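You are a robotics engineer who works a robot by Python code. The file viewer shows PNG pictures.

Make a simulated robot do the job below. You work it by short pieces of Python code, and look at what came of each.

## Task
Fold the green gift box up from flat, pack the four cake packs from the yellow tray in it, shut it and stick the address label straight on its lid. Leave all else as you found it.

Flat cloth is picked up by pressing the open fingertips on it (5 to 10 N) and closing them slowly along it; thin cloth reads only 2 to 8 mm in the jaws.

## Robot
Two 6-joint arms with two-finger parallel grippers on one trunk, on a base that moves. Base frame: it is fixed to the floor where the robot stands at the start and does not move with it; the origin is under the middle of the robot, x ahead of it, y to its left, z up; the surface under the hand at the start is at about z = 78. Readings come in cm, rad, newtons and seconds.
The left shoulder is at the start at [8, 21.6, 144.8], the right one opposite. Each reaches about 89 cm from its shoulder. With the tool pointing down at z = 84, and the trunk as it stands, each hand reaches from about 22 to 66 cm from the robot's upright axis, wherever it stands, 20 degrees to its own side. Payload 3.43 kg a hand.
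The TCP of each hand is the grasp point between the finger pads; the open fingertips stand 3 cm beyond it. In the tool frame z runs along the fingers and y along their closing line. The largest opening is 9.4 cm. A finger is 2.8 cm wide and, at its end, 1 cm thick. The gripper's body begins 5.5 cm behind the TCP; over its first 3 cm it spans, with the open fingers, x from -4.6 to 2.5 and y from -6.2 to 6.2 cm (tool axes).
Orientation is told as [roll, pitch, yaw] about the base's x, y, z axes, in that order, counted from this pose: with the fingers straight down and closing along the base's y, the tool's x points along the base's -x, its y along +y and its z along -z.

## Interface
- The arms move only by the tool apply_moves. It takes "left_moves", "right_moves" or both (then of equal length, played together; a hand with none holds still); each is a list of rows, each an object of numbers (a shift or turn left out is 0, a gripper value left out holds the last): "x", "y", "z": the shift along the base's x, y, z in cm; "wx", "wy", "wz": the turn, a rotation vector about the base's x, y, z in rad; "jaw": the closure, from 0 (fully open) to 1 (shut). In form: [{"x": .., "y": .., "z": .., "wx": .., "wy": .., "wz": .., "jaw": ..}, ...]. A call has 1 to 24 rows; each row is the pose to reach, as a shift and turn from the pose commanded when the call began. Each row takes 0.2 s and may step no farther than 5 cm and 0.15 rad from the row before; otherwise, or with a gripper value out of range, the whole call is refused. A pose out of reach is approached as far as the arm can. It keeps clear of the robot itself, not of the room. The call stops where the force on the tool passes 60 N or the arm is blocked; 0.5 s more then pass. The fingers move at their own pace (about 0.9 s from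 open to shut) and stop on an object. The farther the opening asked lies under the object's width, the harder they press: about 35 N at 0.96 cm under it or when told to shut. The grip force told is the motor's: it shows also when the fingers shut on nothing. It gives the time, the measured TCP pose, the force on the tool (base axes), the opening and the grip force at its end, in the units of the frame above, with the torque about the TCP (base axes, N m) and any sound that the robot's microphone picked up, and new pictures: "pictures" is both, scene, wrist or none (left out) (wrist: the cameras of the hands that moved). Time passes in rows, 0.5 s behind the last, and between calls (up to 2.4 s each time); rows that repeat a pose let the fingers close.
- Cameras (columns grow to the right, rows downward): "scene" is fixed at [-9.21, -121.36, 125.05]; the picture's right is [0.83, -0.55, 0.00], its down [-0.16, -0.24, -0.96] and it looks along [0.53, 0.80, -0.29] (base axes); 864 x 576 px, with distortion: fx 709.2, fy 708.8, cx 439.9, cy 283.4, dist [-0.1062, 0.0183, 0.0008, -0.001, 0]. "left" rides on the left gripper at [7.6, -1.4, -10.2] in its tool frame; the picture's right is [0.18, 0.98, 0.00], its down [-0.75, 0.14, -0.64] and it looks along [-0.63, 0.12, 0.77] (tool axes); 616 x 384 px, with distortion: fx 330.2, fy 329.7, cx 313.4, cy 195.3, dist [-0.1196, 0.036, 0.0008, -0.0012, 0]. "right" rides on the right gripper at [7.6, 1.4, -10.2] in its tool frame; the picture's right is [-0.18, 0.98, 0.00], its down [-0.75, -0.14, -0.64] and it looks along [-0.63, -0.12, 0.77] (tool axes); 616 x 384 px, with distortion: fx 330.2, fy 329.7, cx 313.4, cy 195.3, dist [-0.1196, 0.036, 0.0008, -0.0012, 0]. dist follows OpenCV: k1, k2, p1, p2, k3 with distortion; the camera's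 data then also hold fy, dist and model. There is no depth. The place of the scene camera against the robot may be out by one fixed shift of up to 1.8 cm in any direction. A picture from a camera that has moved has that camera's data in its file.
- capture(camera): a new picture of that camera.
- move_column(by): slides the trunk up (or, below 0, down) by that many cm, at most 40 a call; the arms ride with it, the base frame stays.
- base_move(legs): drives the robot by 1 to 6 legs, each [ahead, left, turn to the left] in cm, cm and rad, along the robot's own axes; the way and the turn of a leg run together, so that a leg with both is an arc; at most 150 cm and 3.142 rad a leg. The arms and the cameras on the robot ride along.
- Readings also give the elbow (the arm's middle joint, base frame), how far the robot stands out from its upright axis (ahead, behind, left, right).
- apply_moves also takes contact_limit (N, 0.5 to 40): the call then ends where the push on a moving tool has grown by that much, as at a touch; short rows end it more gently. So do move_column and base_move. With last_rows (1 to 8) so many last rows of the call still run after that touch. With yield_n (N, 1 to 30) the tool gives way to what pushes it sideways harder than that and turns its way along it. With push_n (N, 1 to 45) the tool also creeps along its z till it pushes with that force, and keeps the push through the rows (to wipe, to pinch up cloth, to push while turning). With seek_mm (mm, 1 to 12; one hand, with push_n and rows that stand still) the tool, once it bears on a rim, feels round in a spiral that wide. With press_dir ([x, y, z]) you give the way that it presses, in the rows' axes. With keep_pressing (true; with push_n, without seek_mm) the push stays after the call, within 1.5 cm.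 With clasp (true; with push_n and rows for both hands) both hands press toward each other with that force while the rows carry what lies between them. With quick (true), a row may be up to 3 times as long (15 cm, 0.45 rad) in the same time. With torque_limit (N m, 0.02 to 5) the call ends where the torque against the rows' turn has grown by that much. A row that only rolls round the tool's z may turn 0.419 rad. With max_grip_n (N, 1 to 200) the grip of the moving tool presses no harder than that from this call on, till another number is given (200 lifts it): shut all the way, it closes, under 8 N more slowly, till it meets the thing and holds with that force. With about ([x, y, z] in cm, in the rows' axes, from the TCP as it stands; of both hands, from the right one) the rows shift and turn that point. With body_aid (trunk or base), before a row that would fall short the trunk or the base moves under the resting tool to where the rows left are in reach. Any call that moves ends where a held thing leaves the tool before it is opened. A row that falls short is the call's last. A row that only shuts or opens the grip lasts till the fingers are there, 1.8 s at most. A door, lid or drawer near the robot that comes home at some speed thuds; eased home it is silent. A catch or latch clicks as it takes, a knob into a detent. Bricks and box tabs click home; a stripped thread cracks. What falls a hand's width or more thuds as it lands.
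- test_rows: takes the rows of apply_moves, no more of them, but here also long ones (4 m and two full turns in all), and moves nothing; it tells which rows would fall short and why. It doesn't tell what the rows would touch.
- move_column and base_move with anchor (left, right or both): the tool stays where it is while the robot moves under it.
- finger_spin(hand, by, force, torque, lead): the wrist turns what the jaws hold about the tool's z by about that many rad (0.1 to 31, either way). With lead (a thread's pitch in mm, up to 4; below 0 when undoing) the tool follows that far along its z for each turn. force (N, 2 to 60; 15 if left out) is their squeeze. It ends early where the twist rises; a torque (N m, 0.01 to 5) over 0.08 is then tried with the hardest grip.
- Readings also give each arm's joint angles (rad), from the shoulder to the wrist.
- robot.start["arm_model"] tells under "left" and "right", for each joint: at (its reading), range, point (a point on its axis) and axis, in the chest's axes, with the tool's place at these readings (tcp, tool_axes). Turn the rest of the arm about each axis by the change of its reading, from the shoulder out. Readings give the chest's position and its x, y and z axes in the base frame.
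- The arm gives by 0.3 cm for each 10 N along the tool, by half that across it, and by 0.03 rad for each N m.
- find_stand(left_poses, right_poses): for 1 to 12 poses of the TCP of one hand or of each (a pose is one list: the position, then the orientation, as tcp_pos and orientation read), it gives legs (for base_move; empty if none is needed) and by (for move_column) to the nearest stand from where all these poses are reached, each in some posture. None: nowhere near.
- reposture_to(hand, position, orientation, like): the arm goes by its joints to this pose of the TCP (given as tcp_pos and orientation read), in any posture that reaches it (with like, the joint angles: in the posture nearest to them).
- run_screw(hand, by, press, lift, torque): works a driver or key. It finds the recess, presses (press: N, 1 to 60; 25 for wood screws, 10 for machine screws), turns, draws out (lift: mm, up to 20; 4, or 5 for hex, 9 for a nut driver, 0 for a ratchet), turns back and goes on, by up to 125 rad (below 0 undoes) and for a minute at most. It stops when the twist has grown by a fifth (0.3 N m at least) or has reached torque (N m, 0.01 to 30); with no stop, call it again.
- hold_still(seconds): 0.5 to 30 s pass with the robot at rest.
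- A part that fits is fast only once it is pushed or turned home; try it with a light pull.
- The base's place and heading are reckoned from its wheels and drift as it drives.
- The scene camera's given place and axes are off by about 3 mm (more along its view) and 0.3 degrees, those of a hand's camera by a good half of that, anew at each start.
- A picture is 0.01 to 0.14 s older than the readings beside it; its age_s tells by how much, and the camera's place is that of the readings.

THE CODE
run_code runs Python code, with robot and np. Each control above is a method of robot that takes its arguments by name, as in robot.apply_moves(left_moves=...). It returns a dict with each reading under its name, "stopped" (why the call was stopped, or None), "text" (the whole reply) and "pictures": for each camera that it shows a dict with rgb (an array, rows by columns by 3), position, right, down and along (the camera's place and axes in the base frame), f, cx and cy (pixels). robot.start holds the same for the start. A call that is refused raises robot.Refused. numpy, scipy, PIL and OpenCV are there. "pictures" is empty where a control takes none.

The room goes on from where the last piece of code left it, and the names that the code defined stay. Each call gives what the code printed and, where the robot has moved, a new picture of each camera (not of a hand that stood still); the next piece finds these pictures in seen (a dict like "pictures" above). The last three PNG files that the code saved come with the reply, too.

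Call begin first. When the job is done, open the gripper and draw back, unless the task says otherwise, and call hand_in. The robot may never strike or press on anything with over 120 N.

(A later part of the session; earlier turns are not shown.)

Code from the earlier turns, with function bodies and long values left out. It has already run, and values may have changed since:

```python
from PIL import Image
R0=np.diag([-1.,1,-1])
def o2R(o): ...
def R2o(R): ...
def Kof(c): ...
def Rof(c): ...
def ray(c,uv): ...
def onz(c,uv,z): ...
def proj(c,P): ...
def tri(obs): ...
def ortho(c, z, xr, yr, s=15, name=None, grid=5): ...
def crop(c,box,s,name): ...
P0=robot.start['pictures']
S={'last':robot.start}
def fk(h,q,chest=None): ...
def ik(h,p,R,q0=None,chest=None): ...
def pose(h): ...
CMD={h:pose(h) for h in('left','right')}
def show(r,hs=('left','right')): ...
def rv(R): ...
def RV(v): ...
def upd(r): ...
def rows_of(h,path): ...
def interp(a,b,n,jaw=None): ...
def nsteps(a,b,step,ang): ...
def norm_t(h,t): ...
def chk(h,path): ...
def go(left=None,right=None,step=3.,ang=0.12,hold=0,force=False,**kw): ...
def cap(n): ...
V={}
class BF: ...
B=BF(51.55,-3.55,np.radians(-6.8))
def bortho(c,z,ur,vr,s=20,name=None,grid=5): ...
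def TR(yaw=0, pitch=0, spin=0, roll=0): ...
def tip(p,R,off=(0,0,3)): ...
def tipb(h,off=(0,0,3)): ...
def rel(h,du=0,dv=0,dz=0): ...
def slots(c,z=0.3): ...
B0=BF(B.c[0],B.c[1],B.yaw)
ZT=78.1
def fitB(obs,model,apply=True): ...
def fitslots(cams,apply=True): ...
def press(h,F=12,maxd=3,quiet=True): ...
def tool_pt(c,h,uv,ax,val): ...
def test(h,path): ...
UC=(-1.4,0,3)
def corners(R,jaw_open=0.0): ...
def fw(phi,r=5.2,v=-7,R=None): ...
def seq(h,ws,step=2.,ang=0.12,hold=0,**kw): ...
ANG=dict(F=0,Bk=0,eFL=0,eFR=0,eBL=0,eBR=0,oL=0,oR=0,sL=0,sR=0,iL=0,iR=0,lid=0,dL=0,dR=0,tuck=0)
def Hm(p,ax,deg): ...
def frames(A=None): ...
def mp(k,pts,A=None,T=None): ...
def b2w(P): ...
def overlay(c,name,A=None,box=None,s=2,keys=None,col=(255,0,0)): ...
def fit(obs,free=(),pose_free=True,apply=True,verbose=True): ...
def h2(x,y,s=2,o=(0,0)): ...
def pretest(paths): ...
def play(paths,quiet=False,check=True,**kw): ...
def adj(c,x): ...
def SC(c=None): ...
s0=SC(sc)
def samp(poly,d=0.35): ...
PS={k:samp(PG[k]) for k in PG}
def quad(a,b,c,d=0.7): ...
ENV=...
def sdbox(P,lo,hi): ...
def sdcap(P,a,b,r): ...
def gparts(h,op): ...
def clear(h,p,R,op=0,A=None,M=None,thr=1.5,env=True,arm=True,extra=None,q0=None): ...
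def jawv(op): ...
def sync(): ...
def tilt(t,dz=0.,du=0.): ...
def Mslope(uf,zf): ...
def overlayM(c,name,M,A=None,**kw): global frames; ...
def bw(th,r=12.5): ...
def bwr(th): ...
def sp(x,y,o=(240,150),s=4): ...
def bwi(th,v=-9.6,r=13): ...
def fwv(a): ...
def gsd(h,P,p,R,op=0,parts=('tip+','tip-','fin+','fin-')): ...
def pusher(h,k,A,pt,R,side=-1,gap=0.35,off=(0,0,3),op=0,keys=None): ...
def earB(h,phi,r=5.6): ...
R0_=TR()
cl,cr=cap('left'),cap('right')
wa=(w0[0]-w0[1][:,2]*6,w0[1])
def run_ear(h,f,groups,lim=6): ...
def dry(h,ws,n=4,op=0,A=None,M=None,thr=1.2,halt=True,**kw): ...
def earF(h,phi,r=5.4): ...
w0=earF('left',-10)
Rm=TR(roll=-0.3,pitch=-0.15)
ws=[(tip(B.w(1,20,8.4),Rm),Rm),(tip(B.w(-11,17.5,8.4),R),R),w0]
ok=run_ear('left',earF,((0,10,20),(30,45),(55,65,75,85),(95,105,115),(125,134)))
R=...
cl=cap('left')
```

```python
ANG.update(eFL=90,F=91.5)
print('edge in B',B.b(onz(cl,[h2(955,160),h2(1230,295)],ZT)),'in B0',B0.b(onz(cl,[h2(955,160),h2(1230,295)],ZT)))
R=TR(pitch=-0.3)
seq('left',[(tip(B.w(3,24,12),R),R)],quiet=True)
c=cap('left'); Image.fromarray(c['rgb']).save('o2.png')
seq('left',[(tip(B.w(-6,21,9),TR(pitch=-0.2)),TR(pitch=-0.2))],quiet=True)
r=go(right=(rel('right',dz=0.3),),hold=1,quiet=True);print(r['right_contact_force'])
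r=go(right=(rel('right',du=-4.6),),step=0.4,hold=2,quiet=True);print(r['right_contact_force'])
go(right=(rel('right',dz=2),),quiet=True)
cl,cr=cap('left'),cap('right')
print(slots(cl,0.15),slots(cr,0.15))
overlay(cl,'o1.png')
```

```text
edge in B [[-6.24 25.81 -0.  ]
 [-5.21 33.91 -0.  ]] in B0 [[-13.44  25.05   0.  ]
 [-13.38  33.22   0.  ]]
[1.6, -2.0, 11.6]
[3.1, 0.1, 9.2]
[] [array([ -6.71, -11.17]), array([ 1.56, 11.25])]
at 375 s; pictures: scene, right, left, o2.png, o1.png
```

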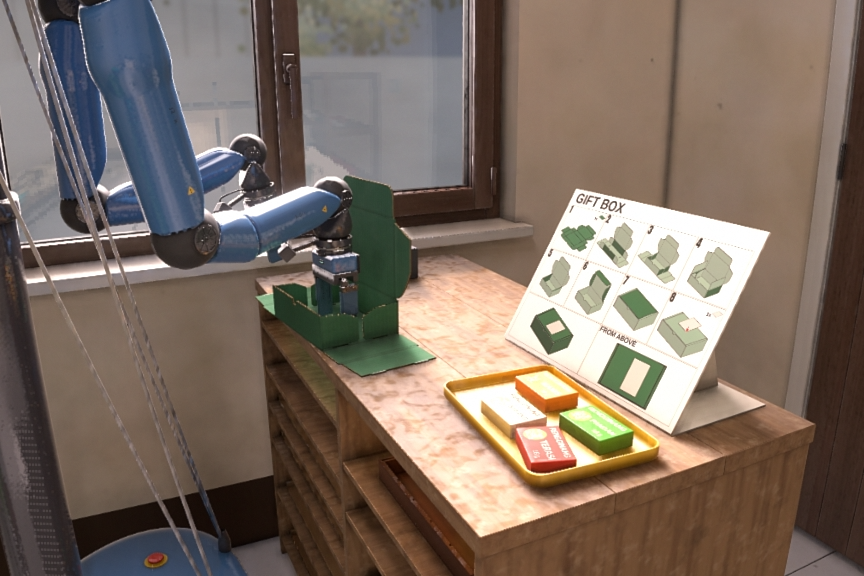

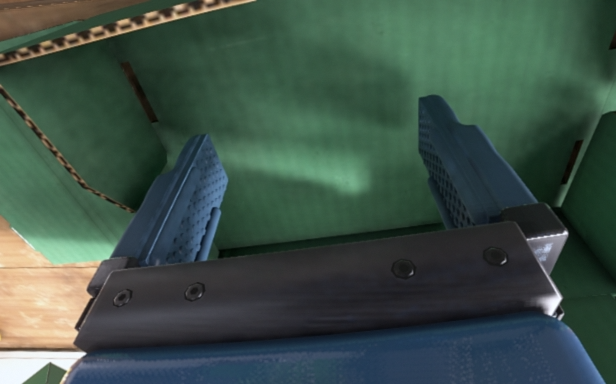

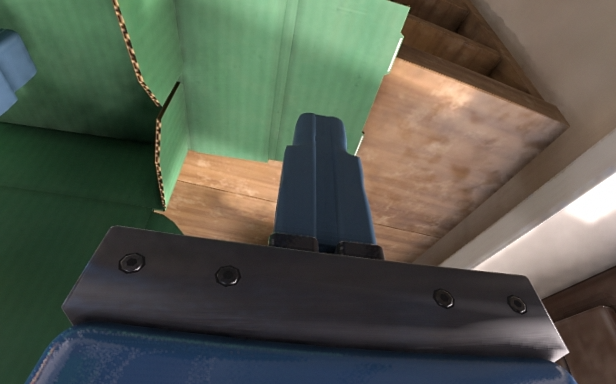

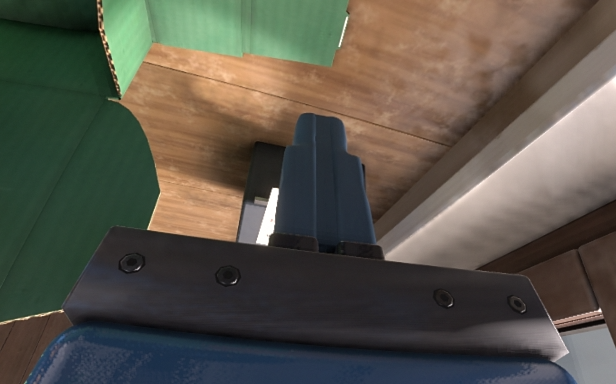

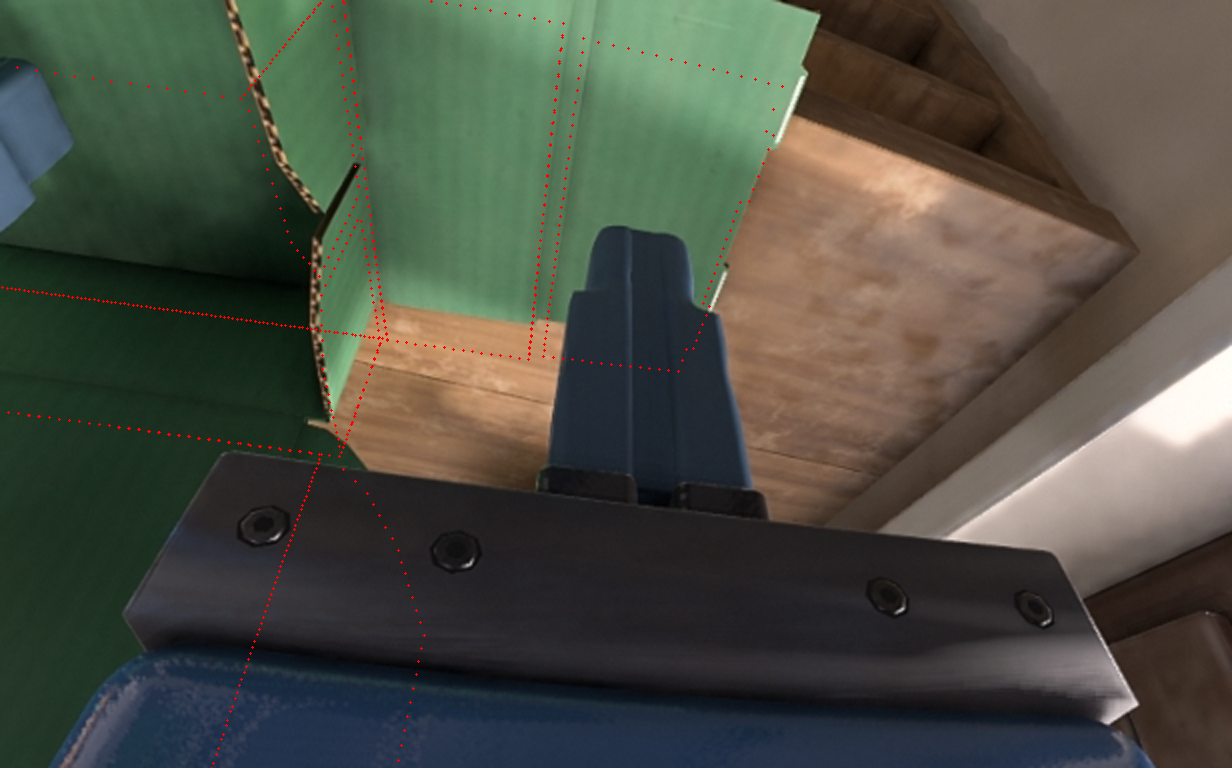

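```python
B.set(*B.w(-2.6,0,0)[:2],B.yaw)
fit([(cl,'iL',(-7.1,25.4),h2(820,16)),(cl,'oL',(7.7,11.8),h2(383,301)),(cl,'oL',(7.7,18.4),h2(536,322)),(cl,'iL',(-2.6,25.5),h2(775,146)),(cl,'iL',(2.6,25.5),h2(726,266)),(cl,'eFL',(-12.4,18.85),h2(321,212)),(cl,'eBL',(12.4,18.85),h2(317,237)),(cl,'Bk',(14.15,11.6),h2(329,421)),(cr,'bot',(-2.5,-11.24),(155,122)),(cr,'bot',(2.5,11.24),(578,142))],['eFL','eBL','Bk'])
RHR=TR(spin=np.pi/2)
ws=[(tip(B.w(0,-2.8,2.2),TR()),TR(),jawv(8.6)),(tip(B.w(0,-2.8,1.2),RHR),RHR)]
dry('right',ws,6,op=9.4,thr=0.8); seq('right',ws,quiet=True)
press('right',26)
def liftS(h,th,r=11.0,uc=-5.2,pt=-1.0,gap=0.35):
    s=1 if h=='left' else -1; n='L' if s>0 else 'R'
    R=B.R@RV([s*np.radians(np.interp(th,[0,90],[0,70])),0,0])@RV([0,pt,0])@R0
    return pusher(h,'i'+n,{'o'+n:th},(uc,s*(11.85+r)),R,off=UC,gap=gap)
for th in(-8,0,15,30,45,60,75,90):
    w=liftS('left',th); print(th,B.b(w[0]+w[1]@np.array(UC)),clear('left',*w,0,dict(oL=th),thr=1.0),ik('left',*w)[0])
```

```text
dpose [0.08 0.17] -0.43 {'eFL': 87.8, 'eBL': 89.1, 'Bk': 90.3} res [2.5 0.5 1.3 3.4 2.1 2.6 0.1 1.3 2.2 2.9] B0 [-6.66  0.05] 6.49
touch right [ 0.09 -2.81  0.21]
F [-3.3, -0.6, 19.8]
-8 [-5.2  22.47 -3.37] {'iL': (0.36, 'fin+')} [-0.14 -0.5   0.    1.58 -0.99 -0.14  1.06]
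0 [-5.2  22.85 -1.73] {'iL': (0.35, 'fin-')} [-0.11 -0.53  0.    1.65 -0.64 -0.15  0.69]
15 [-5.2  22.96  1.1 ] {'iL': (0.35, 'fin-')} [-0.29 -0.56  0.    1.75 -1.02 -0.42  0.97]
30 [-5.2  22.35  3.88] {'iL': (0.35, 'fin-')} [-0.5  -0.55  0.    1.83 -1.12 -0.71  0.95]
45 [-5.2  21.07  6.41] {'iL': (0.35, 'fin-')} [-0.69 -0.52  0.    1.86 -1.17 -1.    0.86]
60 [-5.2  19.17  8.55] {'iL': (0.35, 'fin-')} [-0.85 -0.46  0.    1.84 -1.23 -1.24  0.74]
75 [-5.2  16.8  10.14] {'iL': (0.35, 'fin-')} [-0.97 -0.38  0.    1.78 -1.3  -1.43  0.61]
90 [-5.2  14.06 11.07] {'iL': (0.35, 'fin-')} [-1.06 -0.28  0.    1.68 -1.38 -1.57  0.48]
at 381 s; pictures: scene, right
```

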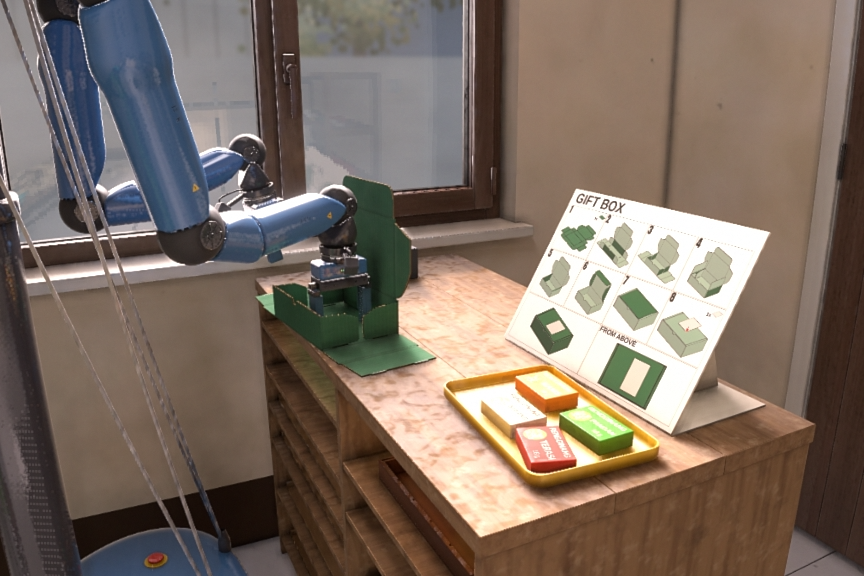

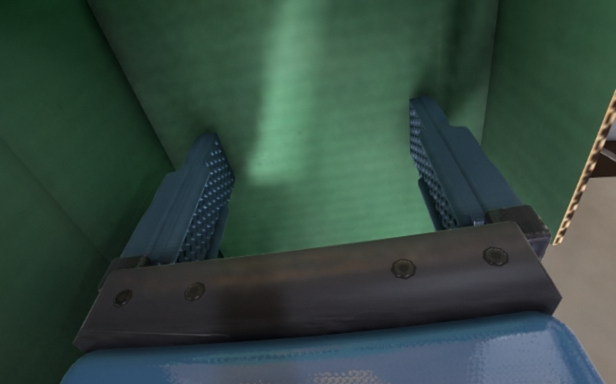

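```python
def liftL(th): return liftS('left',th,uc=np.interp(th,[0,90],[-5.1,-5.9]),pt=-0.72)
for th in(-8,0,30,60,90):
    w=liftL(th); print(th,B.b(w[0]+w[1]@np.array(UC)),clear('left',*w,0,dict(oL=th),thr=1.0),ik('left',*w)[0])
w0=liftL(-6); R=w0[1]
ws=[(tip(B.w(-9,22.7,4),R,UC),R),(w0[0]+B.R@[-3.5,0,0],R),w0]
dry('left',ws,4,thr=0.9); seq('left',ws,quiet=True)
def run(h,f,groups,lim=8,step=0.5):
    for a in groups:
        r=seq(h,[f(x) for x in a],step=step,ang=0.06,hold=2,quiet=True,contact_limit=lim); o='left' if h=='right' else 'right'
        print(a,r[h+'_contact_force'],r[o+'_contact_force'],tipb(h),r['stopped'])
        if r['stopped']: return False
    return True
run('left',liftL,((0,8,15),(25,35,45)))
cl=cap('left'); overlay(cl,'o1.png',dict(oL=45))
```

```text
-8 [-5.1  22.31 -4.57] {'iL': (0.36, 'fin+')} [-0.12 -0.46  0.    1.7  -0.15 -0.53  0.21]
0 [-5.1  22.85 -3.  ] {'iL': (0.36, 'fin-')} [-0.09 -0.48  0.    1.77 -0.1  -0.57  0.14]
30 [-5.37 22.84  3.04] {'iL': (0.36, 'fin-')} [-0.48 -0.48  0.    1.92 -0.73 -1.    0.58]
60 [-5.63 19.72  8.23] {'iL': (0.35, 'fin-')} [-0.83 -0.35  0.    1.88 -1.03 -1.5   0.57]
90 [-5.9  14.33 11.07] {'iL': (0.36, 'fin-')} [-1.04 -0.15  0.    1.61 -1.27 -1.82  0.41]
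(0, 8, 15) [-2.4, -0.3, -1.7] [-0.8, -0.7, 18.2] [-6.11 23.41 -1.09] None
(25, 35, 45) [-0.5, 2.0, -0.6] [-0.9, -1.0, 18.8] [-6.42 22.12  5.02] None
at 390 s; pictures: scene, left, o1.png
```

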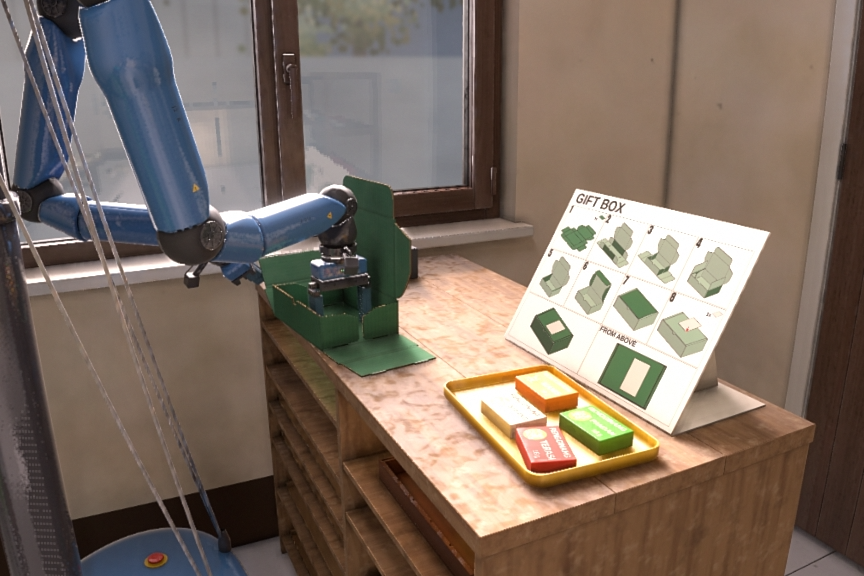

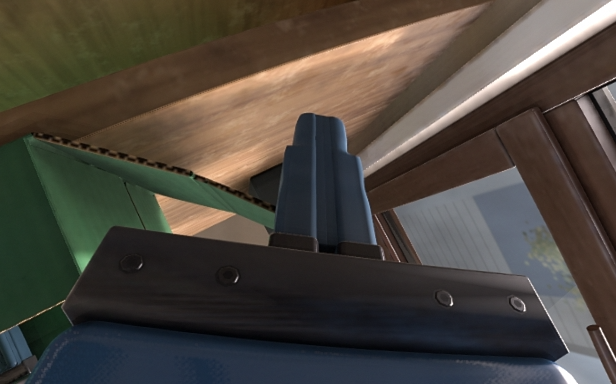

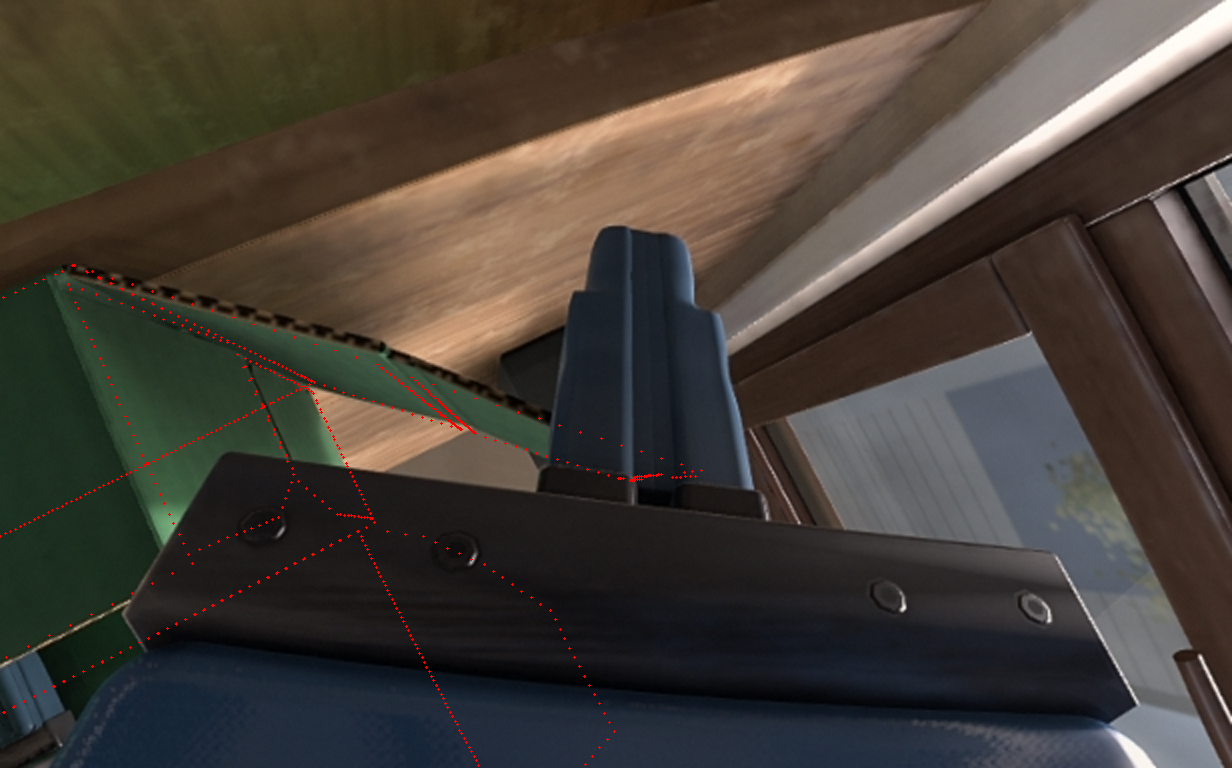

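```python
print(S['last']['left_elbow'],[fk('left',ik('left',*liftL(t))[0])[2][[3,5]] for t in(60,90)])
print('sill',tri([(SC(P0['scene']),(533,226)),(V['L1'],(616,150))])[0])
run('left',liftL,((55,65,75),(82,89)))
cl=cap('left'); overlay(cl,'o1.png',dict(oL=88)); overlay(SC(),'o2.png',dict(oL=88),box=(220,150,520,400),s=4)
```

```text
[-1.1, 28.99, 103.88] [array([[  1.66,  28.25, 102.86],
       [ 22.95,   4.93,  97.82]]), array([[  6.93,  22.97, 101.78],
       [ 22.63,  -4.01,  94.9 ]])]
sill [ 27.2  -47.7  122.35]
(55, 65, 75) [-2.5, -0.4, -2.6] [1.0, -3.1, 19.0] [-6.75 17.92  9.44] None
(82, 89) [-1.4, 1.4, 0.8] [1.5, -1.8, 19.4] [-6.72 15.09 10.51] None
at 395 s; pictures: scene, left, o1.png, o2.png
```

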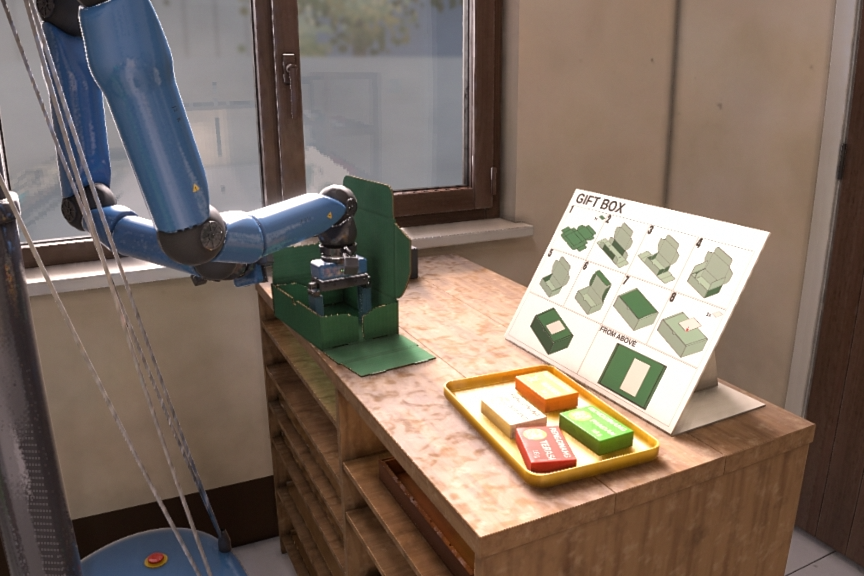

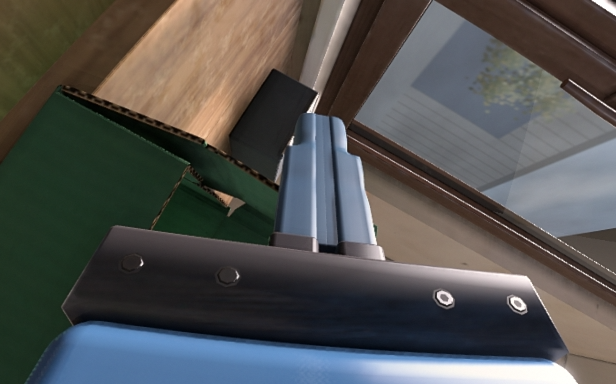

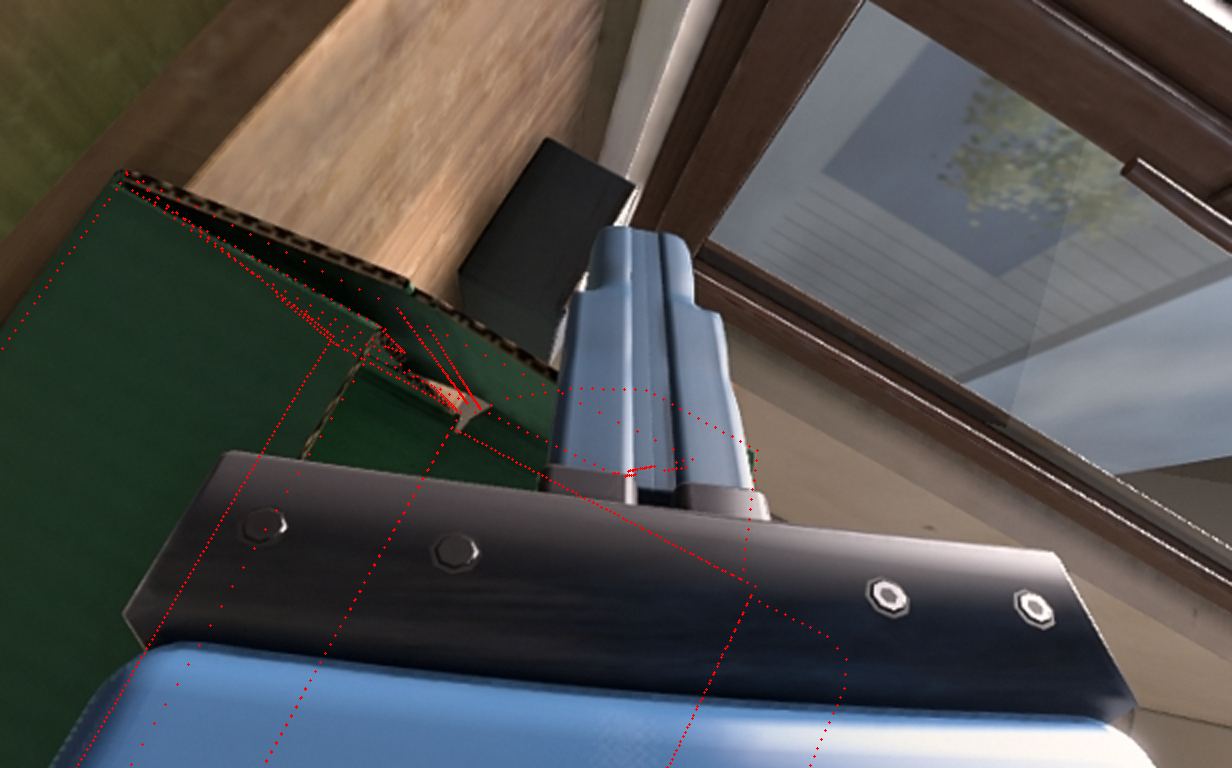

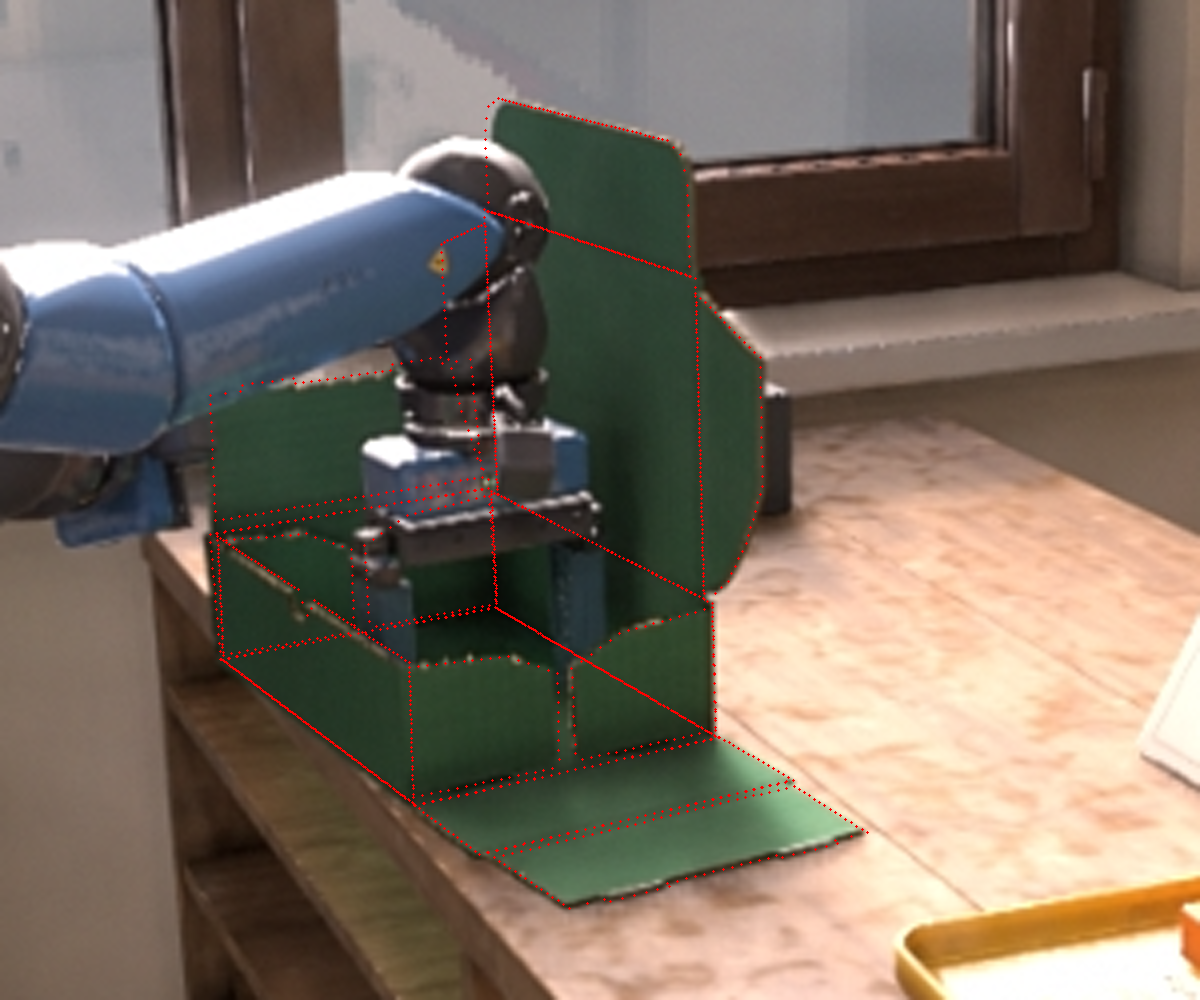

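```python
seq('left',[liftL(t) for t in(80,65,50,35)],step=1,quiet=True)
ANG['oL']=55
p,R=CMD['left']
R1=TR(pitch=-0.3); R2=TR(pitch=-0.1)
ws=[(p+B.R@[-4,0,0],R),(tip(B.w(-13,20,9),R1),R1),(tip(B.w(-11.5,15,10),R2),R2)]
dry('left',ws,4,thr=1.0); seq('left',ws,hold=2,quiet=True)
cl=cap('left'); cr=cap('right'); cs=SC(); overlay(cl,'o1.png'); overlay(cr,'o2.png')
```

```text
at 401 s; pictures: scene, left, o1.png, o2.png
```

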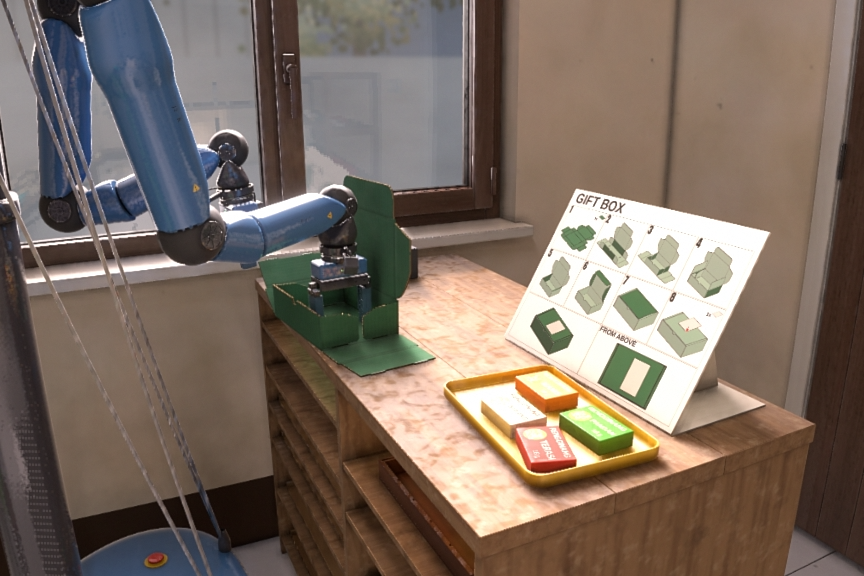

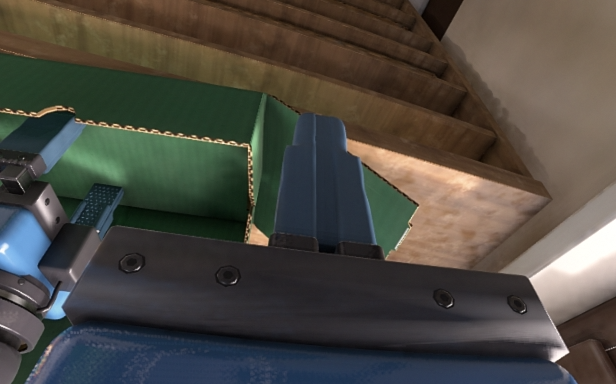

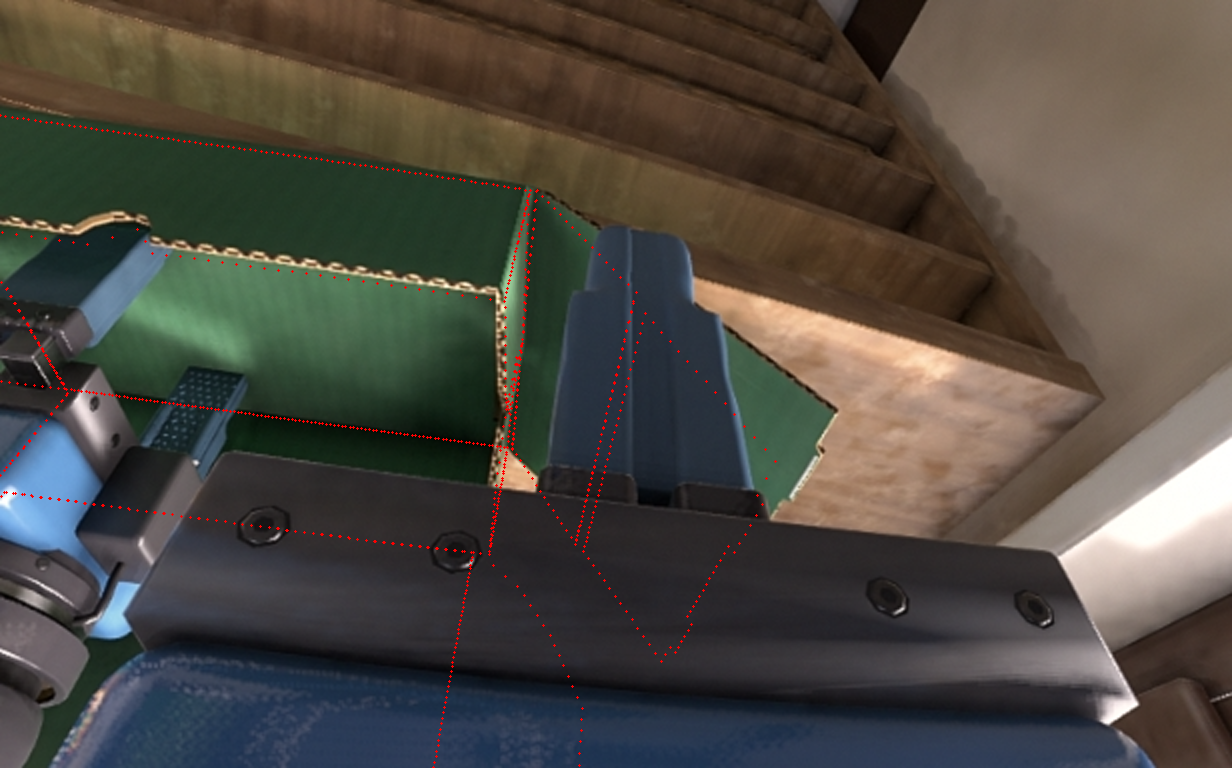

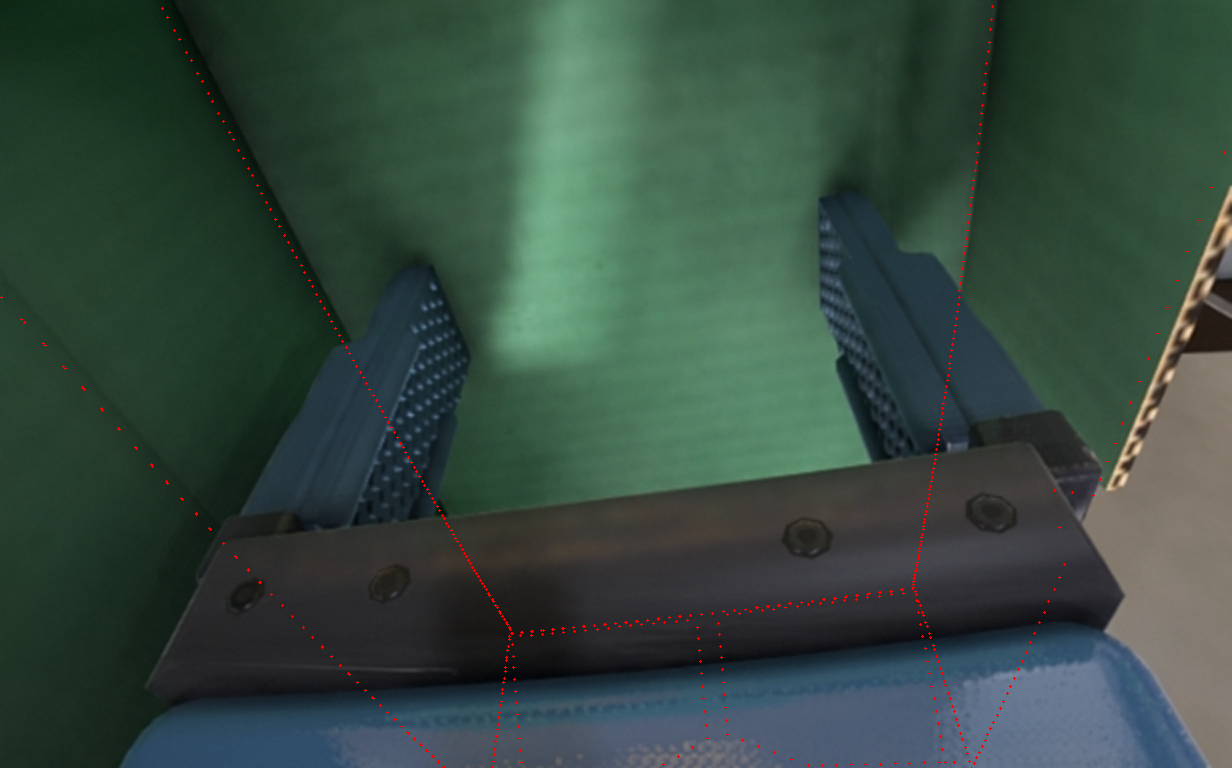

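```python
ANG['oL']=45
fit([(cl,'F',(-14.15,11.6),h2(498,291)),(cl,'F',(-14.15,1),h2(149,241)),(cl,'F',(-14.15,-1),h2(73,231)),(cl,'bot',(-7.7,11.75),h2(531,187)),(cl,'iL',(-7.1,25.4),h2(838,411)),(cl,'bot',(7.65,11.7),h2(508,448)),(cr,'F',(-14.15,-1),h2(1115,487)),
     (cs,'iR',(-7.1,-25.4),(361.5,376)),(cs,'iR',(7.1,-25.4),(435.5,357.5))],['F','oL'])
def split(psi): 
    s=min(psi*0.75,90) if psi<120 else 90
    return s,psi-s
def SA(n,th,psi):
    s,i=split(psi); return {'o'+n:th,'s'+n:s,'i'+n:i}
def rollover(h,th,psi,u=-0.3,gap=0.33):
    sg=1 if h=='left' else -1; n='L' if sg>0 else 'R'
    A=SA(n,th,psi); T=frames(A)
    tilt=np.interp(th+psi,[45,90,120,145,165,180,200,215],[62,52,50,46,36,25,9,0])
    op=np.interp(psi,[0,30,55,75,90,110,125,150,165,180],[7,7,6.9,6.6,6.3,5.8,5.3,3.9,2.8,1.5])
    R=TR(roll=-sg*np.radians(tilt))
    rr=np.interp(psi,[0,110],[3.9,4.7])
    off=(0,-sg*op/2,3)   # pad-side corner of the inner finger
    c=b2w(mp('i'+n,[(u,sg*(19.05+rr))],T=T))[0]; nn=-(B.R@T['i'+n][:3,2])
    P=b2w(mp('i'+n,PS['i'+n],T=T)); parts=('tip-','fin-') if sg>0 else ('tip+','fin+')
    d=3.0
    for i in range(60):
        s=gsd(h,P,tip(c+nn*d,R,off),R,op,parts)-gap
        if s<0.01: break
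        d-=max(0.9*s,0.01)
    p=tip(c+nn*d,R,off)
    return p,R,op,A
for th,psi in((38,0),(45,0),(60,0),(75,0),(90,0),(90,15),(90,30),(90,45),(90,60),(90,75),(90,90),(90,110),(90,125),(90,150),(90,165),(90,180)):
    p,R,op,A=rollover('left',th,psi)
    print(th,psi,round(op,1),'in',B.b(p+R@[0,-op/2,3]),'out',B.b(p+R@[0,op/2,3]),clear('left',p,R,op,A,thr=1.0))
```

```text
dpose [-0.08 -0.13] 0.01 {'F': 89.0, 'oL': 41.2} res [1.  2.4 2.6 0.2 0.  1.1 0.8 1.  1.1] B0 [-6.73 -0.09] 6.49
38 0 7.0 in [-0.3  21.4   5.88] out [-0.3  24.68 -0.3 ] {'iL': (0.33, 'tip-'), 'table': (-0.5, 'tip+'), 'sill': (-0.36, 'flange')}
45 0 7.0 in [-0.3  20.61  7.01] out [-0.3  23.9   0.83] {'iL': (0.33, 'tip-'), 'table': (-0.01, 'tip+')}
60 0 7.0 in [-0.3  18.41  9.1 ] out [-0.3  22.05  3.12] {'iL': (0.34, 'tip-')}
75 0 7.0 in [-0.3  15.78 10.51] out [-0.3  19.76  4.76] {'iL': (0.33, 'tip-')}
90 0 7.0 in [-0.3  12.77 11.17] out [-0.3  17.08  5.66] {'iL': (0.34, 'tip-')}
90 15 7.0 in [-0.3  11.4  11.33] out [-0.3  15.8   5.89] {'iL': (0.33, 'tip-')}
90 30 7.0 in [-0.3   9.96 11.03] out [-0.3  14.46  5.67] {'iL': (0.33, 'tip-')}
90 45 6.9 in [-0.3   8.73 10.39] out [-0.3  13.41  5.26] {'iL': (0.33, 'tip-')}
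90 60 6.8 in [-0.3   7.79  9.52] out [-0.3  12.74  4.82] {'eFL': (0.87, 'tip+'), 'oL': (0.9, 'tip+'), 'iL': (0.34, 'tip-')}
90 75 6.6 in [-0.3   7.1   8.44] out [-0.3  12.44  4.56] {'eFL': (0.56, 'tip+'), 'eBL': (0.72, 'tip+'), 'oL': (0.59, 'tip+'), 'iL': (0.33, 'tip-')}
90 90 6.3 in [-0.3   6.69  7.21] out [-0.3  12.4   4.54] {'eFL': (0.53, 'tip+'), 'eBL': (0.69, 'tip+'), 'oL': (0.56, 'tip+'), 'iL': (0.33, 'tip-')}
90 110 5.8 in [-0.3   6.69  5.39] out [-0.3  12.41  4.48] {'eFL': (0.54, 'tip+'), 'eBL': (0.71, 'tip+'), 'oL': (0.58, 'tip+'), 'sL': (0.89, 'tip+'), 'iL': (0.34, 'tip-')}
90 125 5.3 in [-0.3   7.18  4.18] out [-0.3  12.48  4.18] {'eFL': (0.6, 'tip+'), 'eBL': (0.76, 'tip+'), 'oL': (0.63, 'tip+'), 'sL': (0.63, 'tip+'), 'iL': (0.34, 'tip-')}
90 150 3.9 in [-0.3   8.59  2.71] out [-0.3  12.49  2.71] {'eFL': (0.61, 'tip+'), 'eBL': (0.77, 'tip+'), 'oL': (0.64, 'fin+'), 'sL': (0.64, 'fin+'), 'iL': (0.34, 'tip-')}
90 165 2.8 in [-0.3   9.69  2.16] out [-0.3  12.49  2.16] {'eFL': (0.61, 'tip+'), 'eBL': (0.77, 'tip+'), 'oL': (0.64, 'fin+'), 'sL': (0.64, 'fin+'), 'iL': (0.33, 'tip-')}
90 180 1.5 in [-0.3  10.87  1.92] out [-0.3  12.37  1.92] {'eFL': (0.49, 'tip+'), 'eBL': (0.65, 'tip+'), 'oL': (0.52, 'fin+'), 'sL': (0.33, 'fin-'), 'iL': (0.33, 'tip-')}
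at 401 s; pictures: none, as the robot has not moved
```

```python
def line3(c1,a1,b1,c2,a2,b2):
    n1=np.cross(*ray(c1,[a1,b1]));n2=np.cross(*ray(c2,[a2,b2]))
    out=[]
    for x in(20,45,70):
        Aa=np.array([n1[1:],n2[1:]]);bb=np.array([n1@c1['position']-n1[0]*x,n2@c2['position']-n2[0]*x]); out.append(np.r_[x,np.linalg.solve(Aa,bb)])
    return np.array(out)
print(line3(s0,(25,283),(533,226),P0['left'],(312,248),(437,0)))
print(line3(s0,(25,272),(500,218),P0['left'],(478,172),(616,25)))
```

```text
[[20.   43.51 82.78]
 [45.   39.93 82.81]
 [70.   36.34 82.84]]
[[20.   67.42 79.88]
 [45.   59.43 81.11]
 [70.   51.43 82.33]]
at 401 s; pictures: none, as the robot has not moved
```

```python
ENV['sill']=np.r_[quad((0,46.4,82.8),(100,32,82.8),(2,60,82.8),1.2),quad((0,58,83),(100,44,83),(0,58,125),2.5)]
def rollover(h,th,psi,op,u=-0.3,gap=0.33,dv=0.0):
    sg=1 if h=='left' else -1; n='L' if sg>0 else 'R'
    A=SA(n,th,psi); T=frames(A)
    tilt=np.interp(th+psi,[45,90,120,145,165,180,200,215],[62,52,50,46,36,25,9,0])
    R=TR(roll=-sg*np.radians(tilt))
    rr=np.interp(psi,[0,110],[3.9,4.7])
    off=(0,-sg*op/2,3)
    c=b2w(mp('i'+n,[(u,sg*(19.05+rr))],T=T))[0]; nn=-(B.R@T['i'+n][:3,2])
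    P=b2w(mp('i'+n,PS['i'+n],T=T)); parts=('tip-','fin-') if sg>0 else ('tip+','fin+')
    d=3.0
    for i in range(60):
        s=gsd(h,P,tip(c+nn*d,R,off),R,op,parts)-gap
        if s<0.01: break
        d-=max(0.9*s,0.01)
    return tip(c+nn*d,R,off)+B.R@[0,sg*dv,0],R,op,A
def rstep(h,th,psi,op,lim=10,**kw):
    p,R,op,A=rollover(h,th,psi,op,**kw); o='left' if h=='right' else 'right'
    r=seq(h,[(p,R,jawv(op))],step=0.45,ang=0.05,hold=3,quiet=True,contact_limit=lim)
    print(th,psi,'op',r[h+'_opening'],'g',r[h+'_grip_force'],'F',B.R.T@r[h+'_contact_force'],'M',np.array(r[h+'_moment']),'hold',B.R.T@r[o+'_contact_force'],tipb(h),r['stopped'])
    return not r['stopped']
p,R,op,A=rollover('left',35,0,4.0)
Rm=TR(roll=-0.5,pitch=-0.15)
ws=[(tip(B.w(-9,27,10),Rm),Rm,jawv(4)),(p+B.R@[0,4.5,3.0],R),(p,R)]
dry('left',ws,5,op=4,thr=1.2); seq('left',ws,quiet=True)
for th,op in((45,4),(55,4),(65,5),(75,6),(85,7),(90,7)):
    if not rstep('left',th,0,op): break
cl=cap('left'); overlay(cl,'o1.png',SA('L',90,0))
```

```text
[-0.3  22.65  3.58] {'table': (0.94, 'tip+')}
45 0 op 4.0 g 0.1 F [0.7 0.3 0.3] M [-0.01  0.02  0.  ] hold [ 0.71 -1.4  19.4 ] [-0.03 21.4   5.21] None
55 0 op 4.0 g 0.1 F [-0.2  0.6  0.5] M [-0.01  0.    0.  ] hold [-0.09 -2.5  18.1 ] [-0.18 20.08  6.59] None
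65 0 op 4.97 g 0.1 F [0.2 0.3 0. ] M [ 0.02 -0.02 -0.02] hold [ 0.91 -2.   18.9 ] [-0.25 18.73  7.44] None
75 0 op 5.99 g 0.0 F [ 0.8 -0.2 -0.9] M [ 0.05 -0.02 -0.01] hold [ 1.01 -2.29 19.1 ] [-0.18 17.36  7.95] None
85 0 op 6.99 g 0.1 F [-0.1  0.2 -0.8] M [0.03 0.01 0.01] hold [ 1.01 -2.19 18.9 ] [-0.12 15.68  8.14] None
90 0 op 7.0 g 0.1 F [ 0.19  1.3  -0.1 ] M [-0.04 -0.01  0.01] hold [ 0.51 -1.2  19.5 ] [-0.23 14.8   8.38] None
at 415 s; pictures: scene, left, o1.png
```

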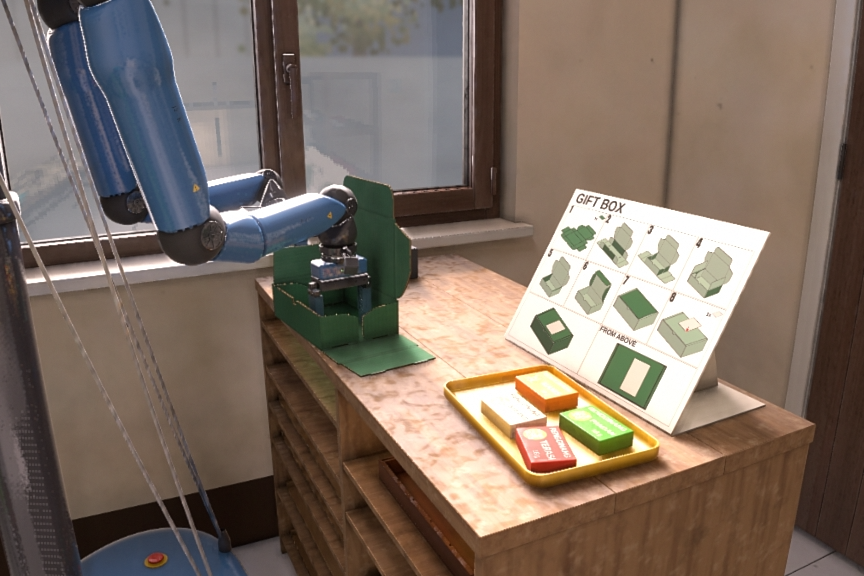

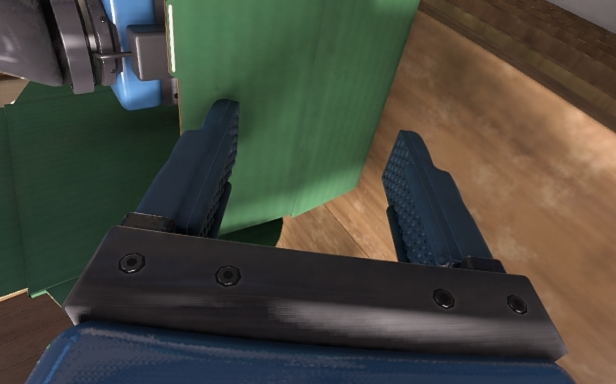

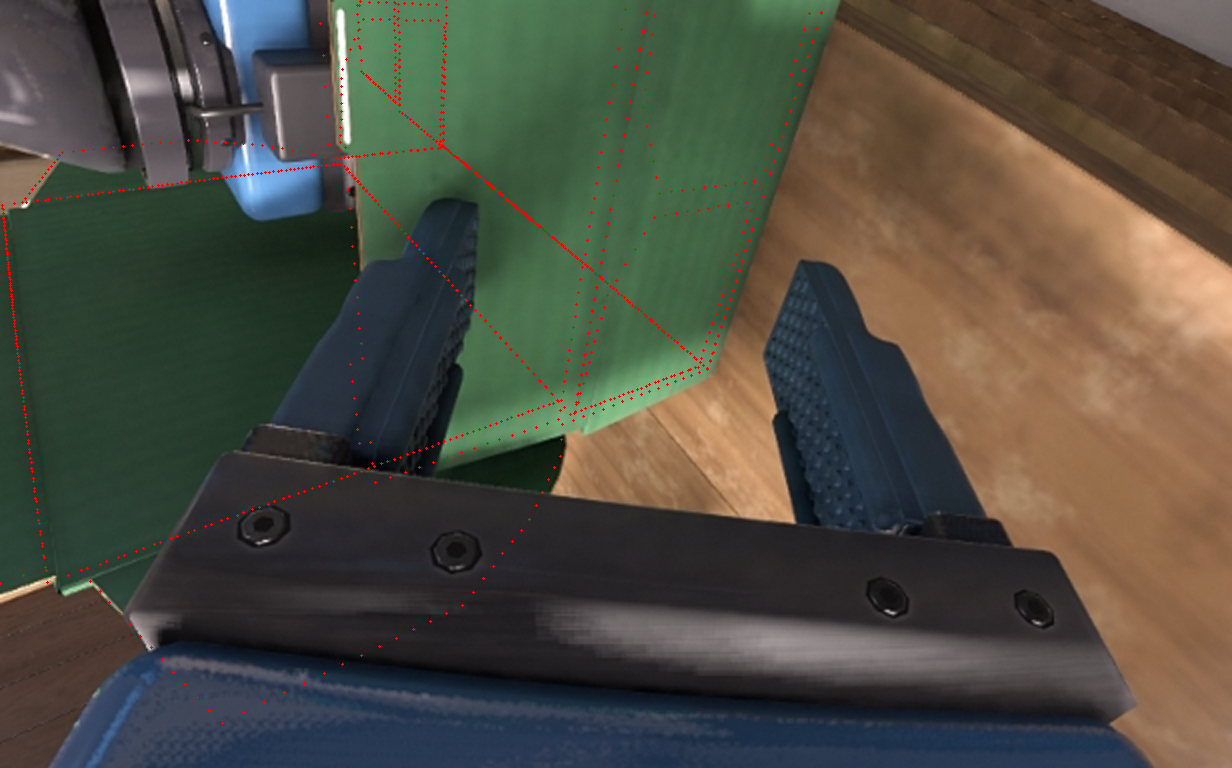

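```python
for psi,op in((12,7),(24,7),(36,7),(48,7),(60,7)):
    if not rstep('left',90,psi,op): break
cl=cap('left'); overlay(cl,'o1.png',SA('L',90,psi)); overlay(SC(),'o2.png',SA('L',90,psi),box=(240,200,440,380),s=6)
```

```text
90 12 op 6.99 g 0.1 F [0.1 0.8 0.3] M [-0.02 -0.03 -0.02] hold [ 0.01 -2.1  18.  ] [-0.11 13.85  8.59] None
90 24 op 6.97 g 0.0 F [ 1.29  2.21 -0.8 ] M [0.01 0.01 0.02] hold [ 0.81 -1.7  19.6 ] [-0.22 12.73  8.5 ] None
90 36 op 6.96 g 0.0 F [-0.51  1.3   1.4 ] M [-0.06 -0.01 -0.01] hold [ 0.11 -1.5  18.2 ] [-0.17 11.7   8.1 ] None
90 48 op 6.96 g 0.1 F [1.28 2.91 1.2 ] M [-0.03  0.03 -0.04] hold [ 0.01 -1.3  17.5 ] [-0.2  11.12  7.72] None
90 60 op 6.98 g 0.1 F [-0.51  1.6   2.2 ] M [-0.06  0.03 -0.05] hold [ 0.41 -1.9  18.6 ] [-0.24 10.4   7.06] None
at 421 s; pictures: scene, left, o1.png, o2.png
```

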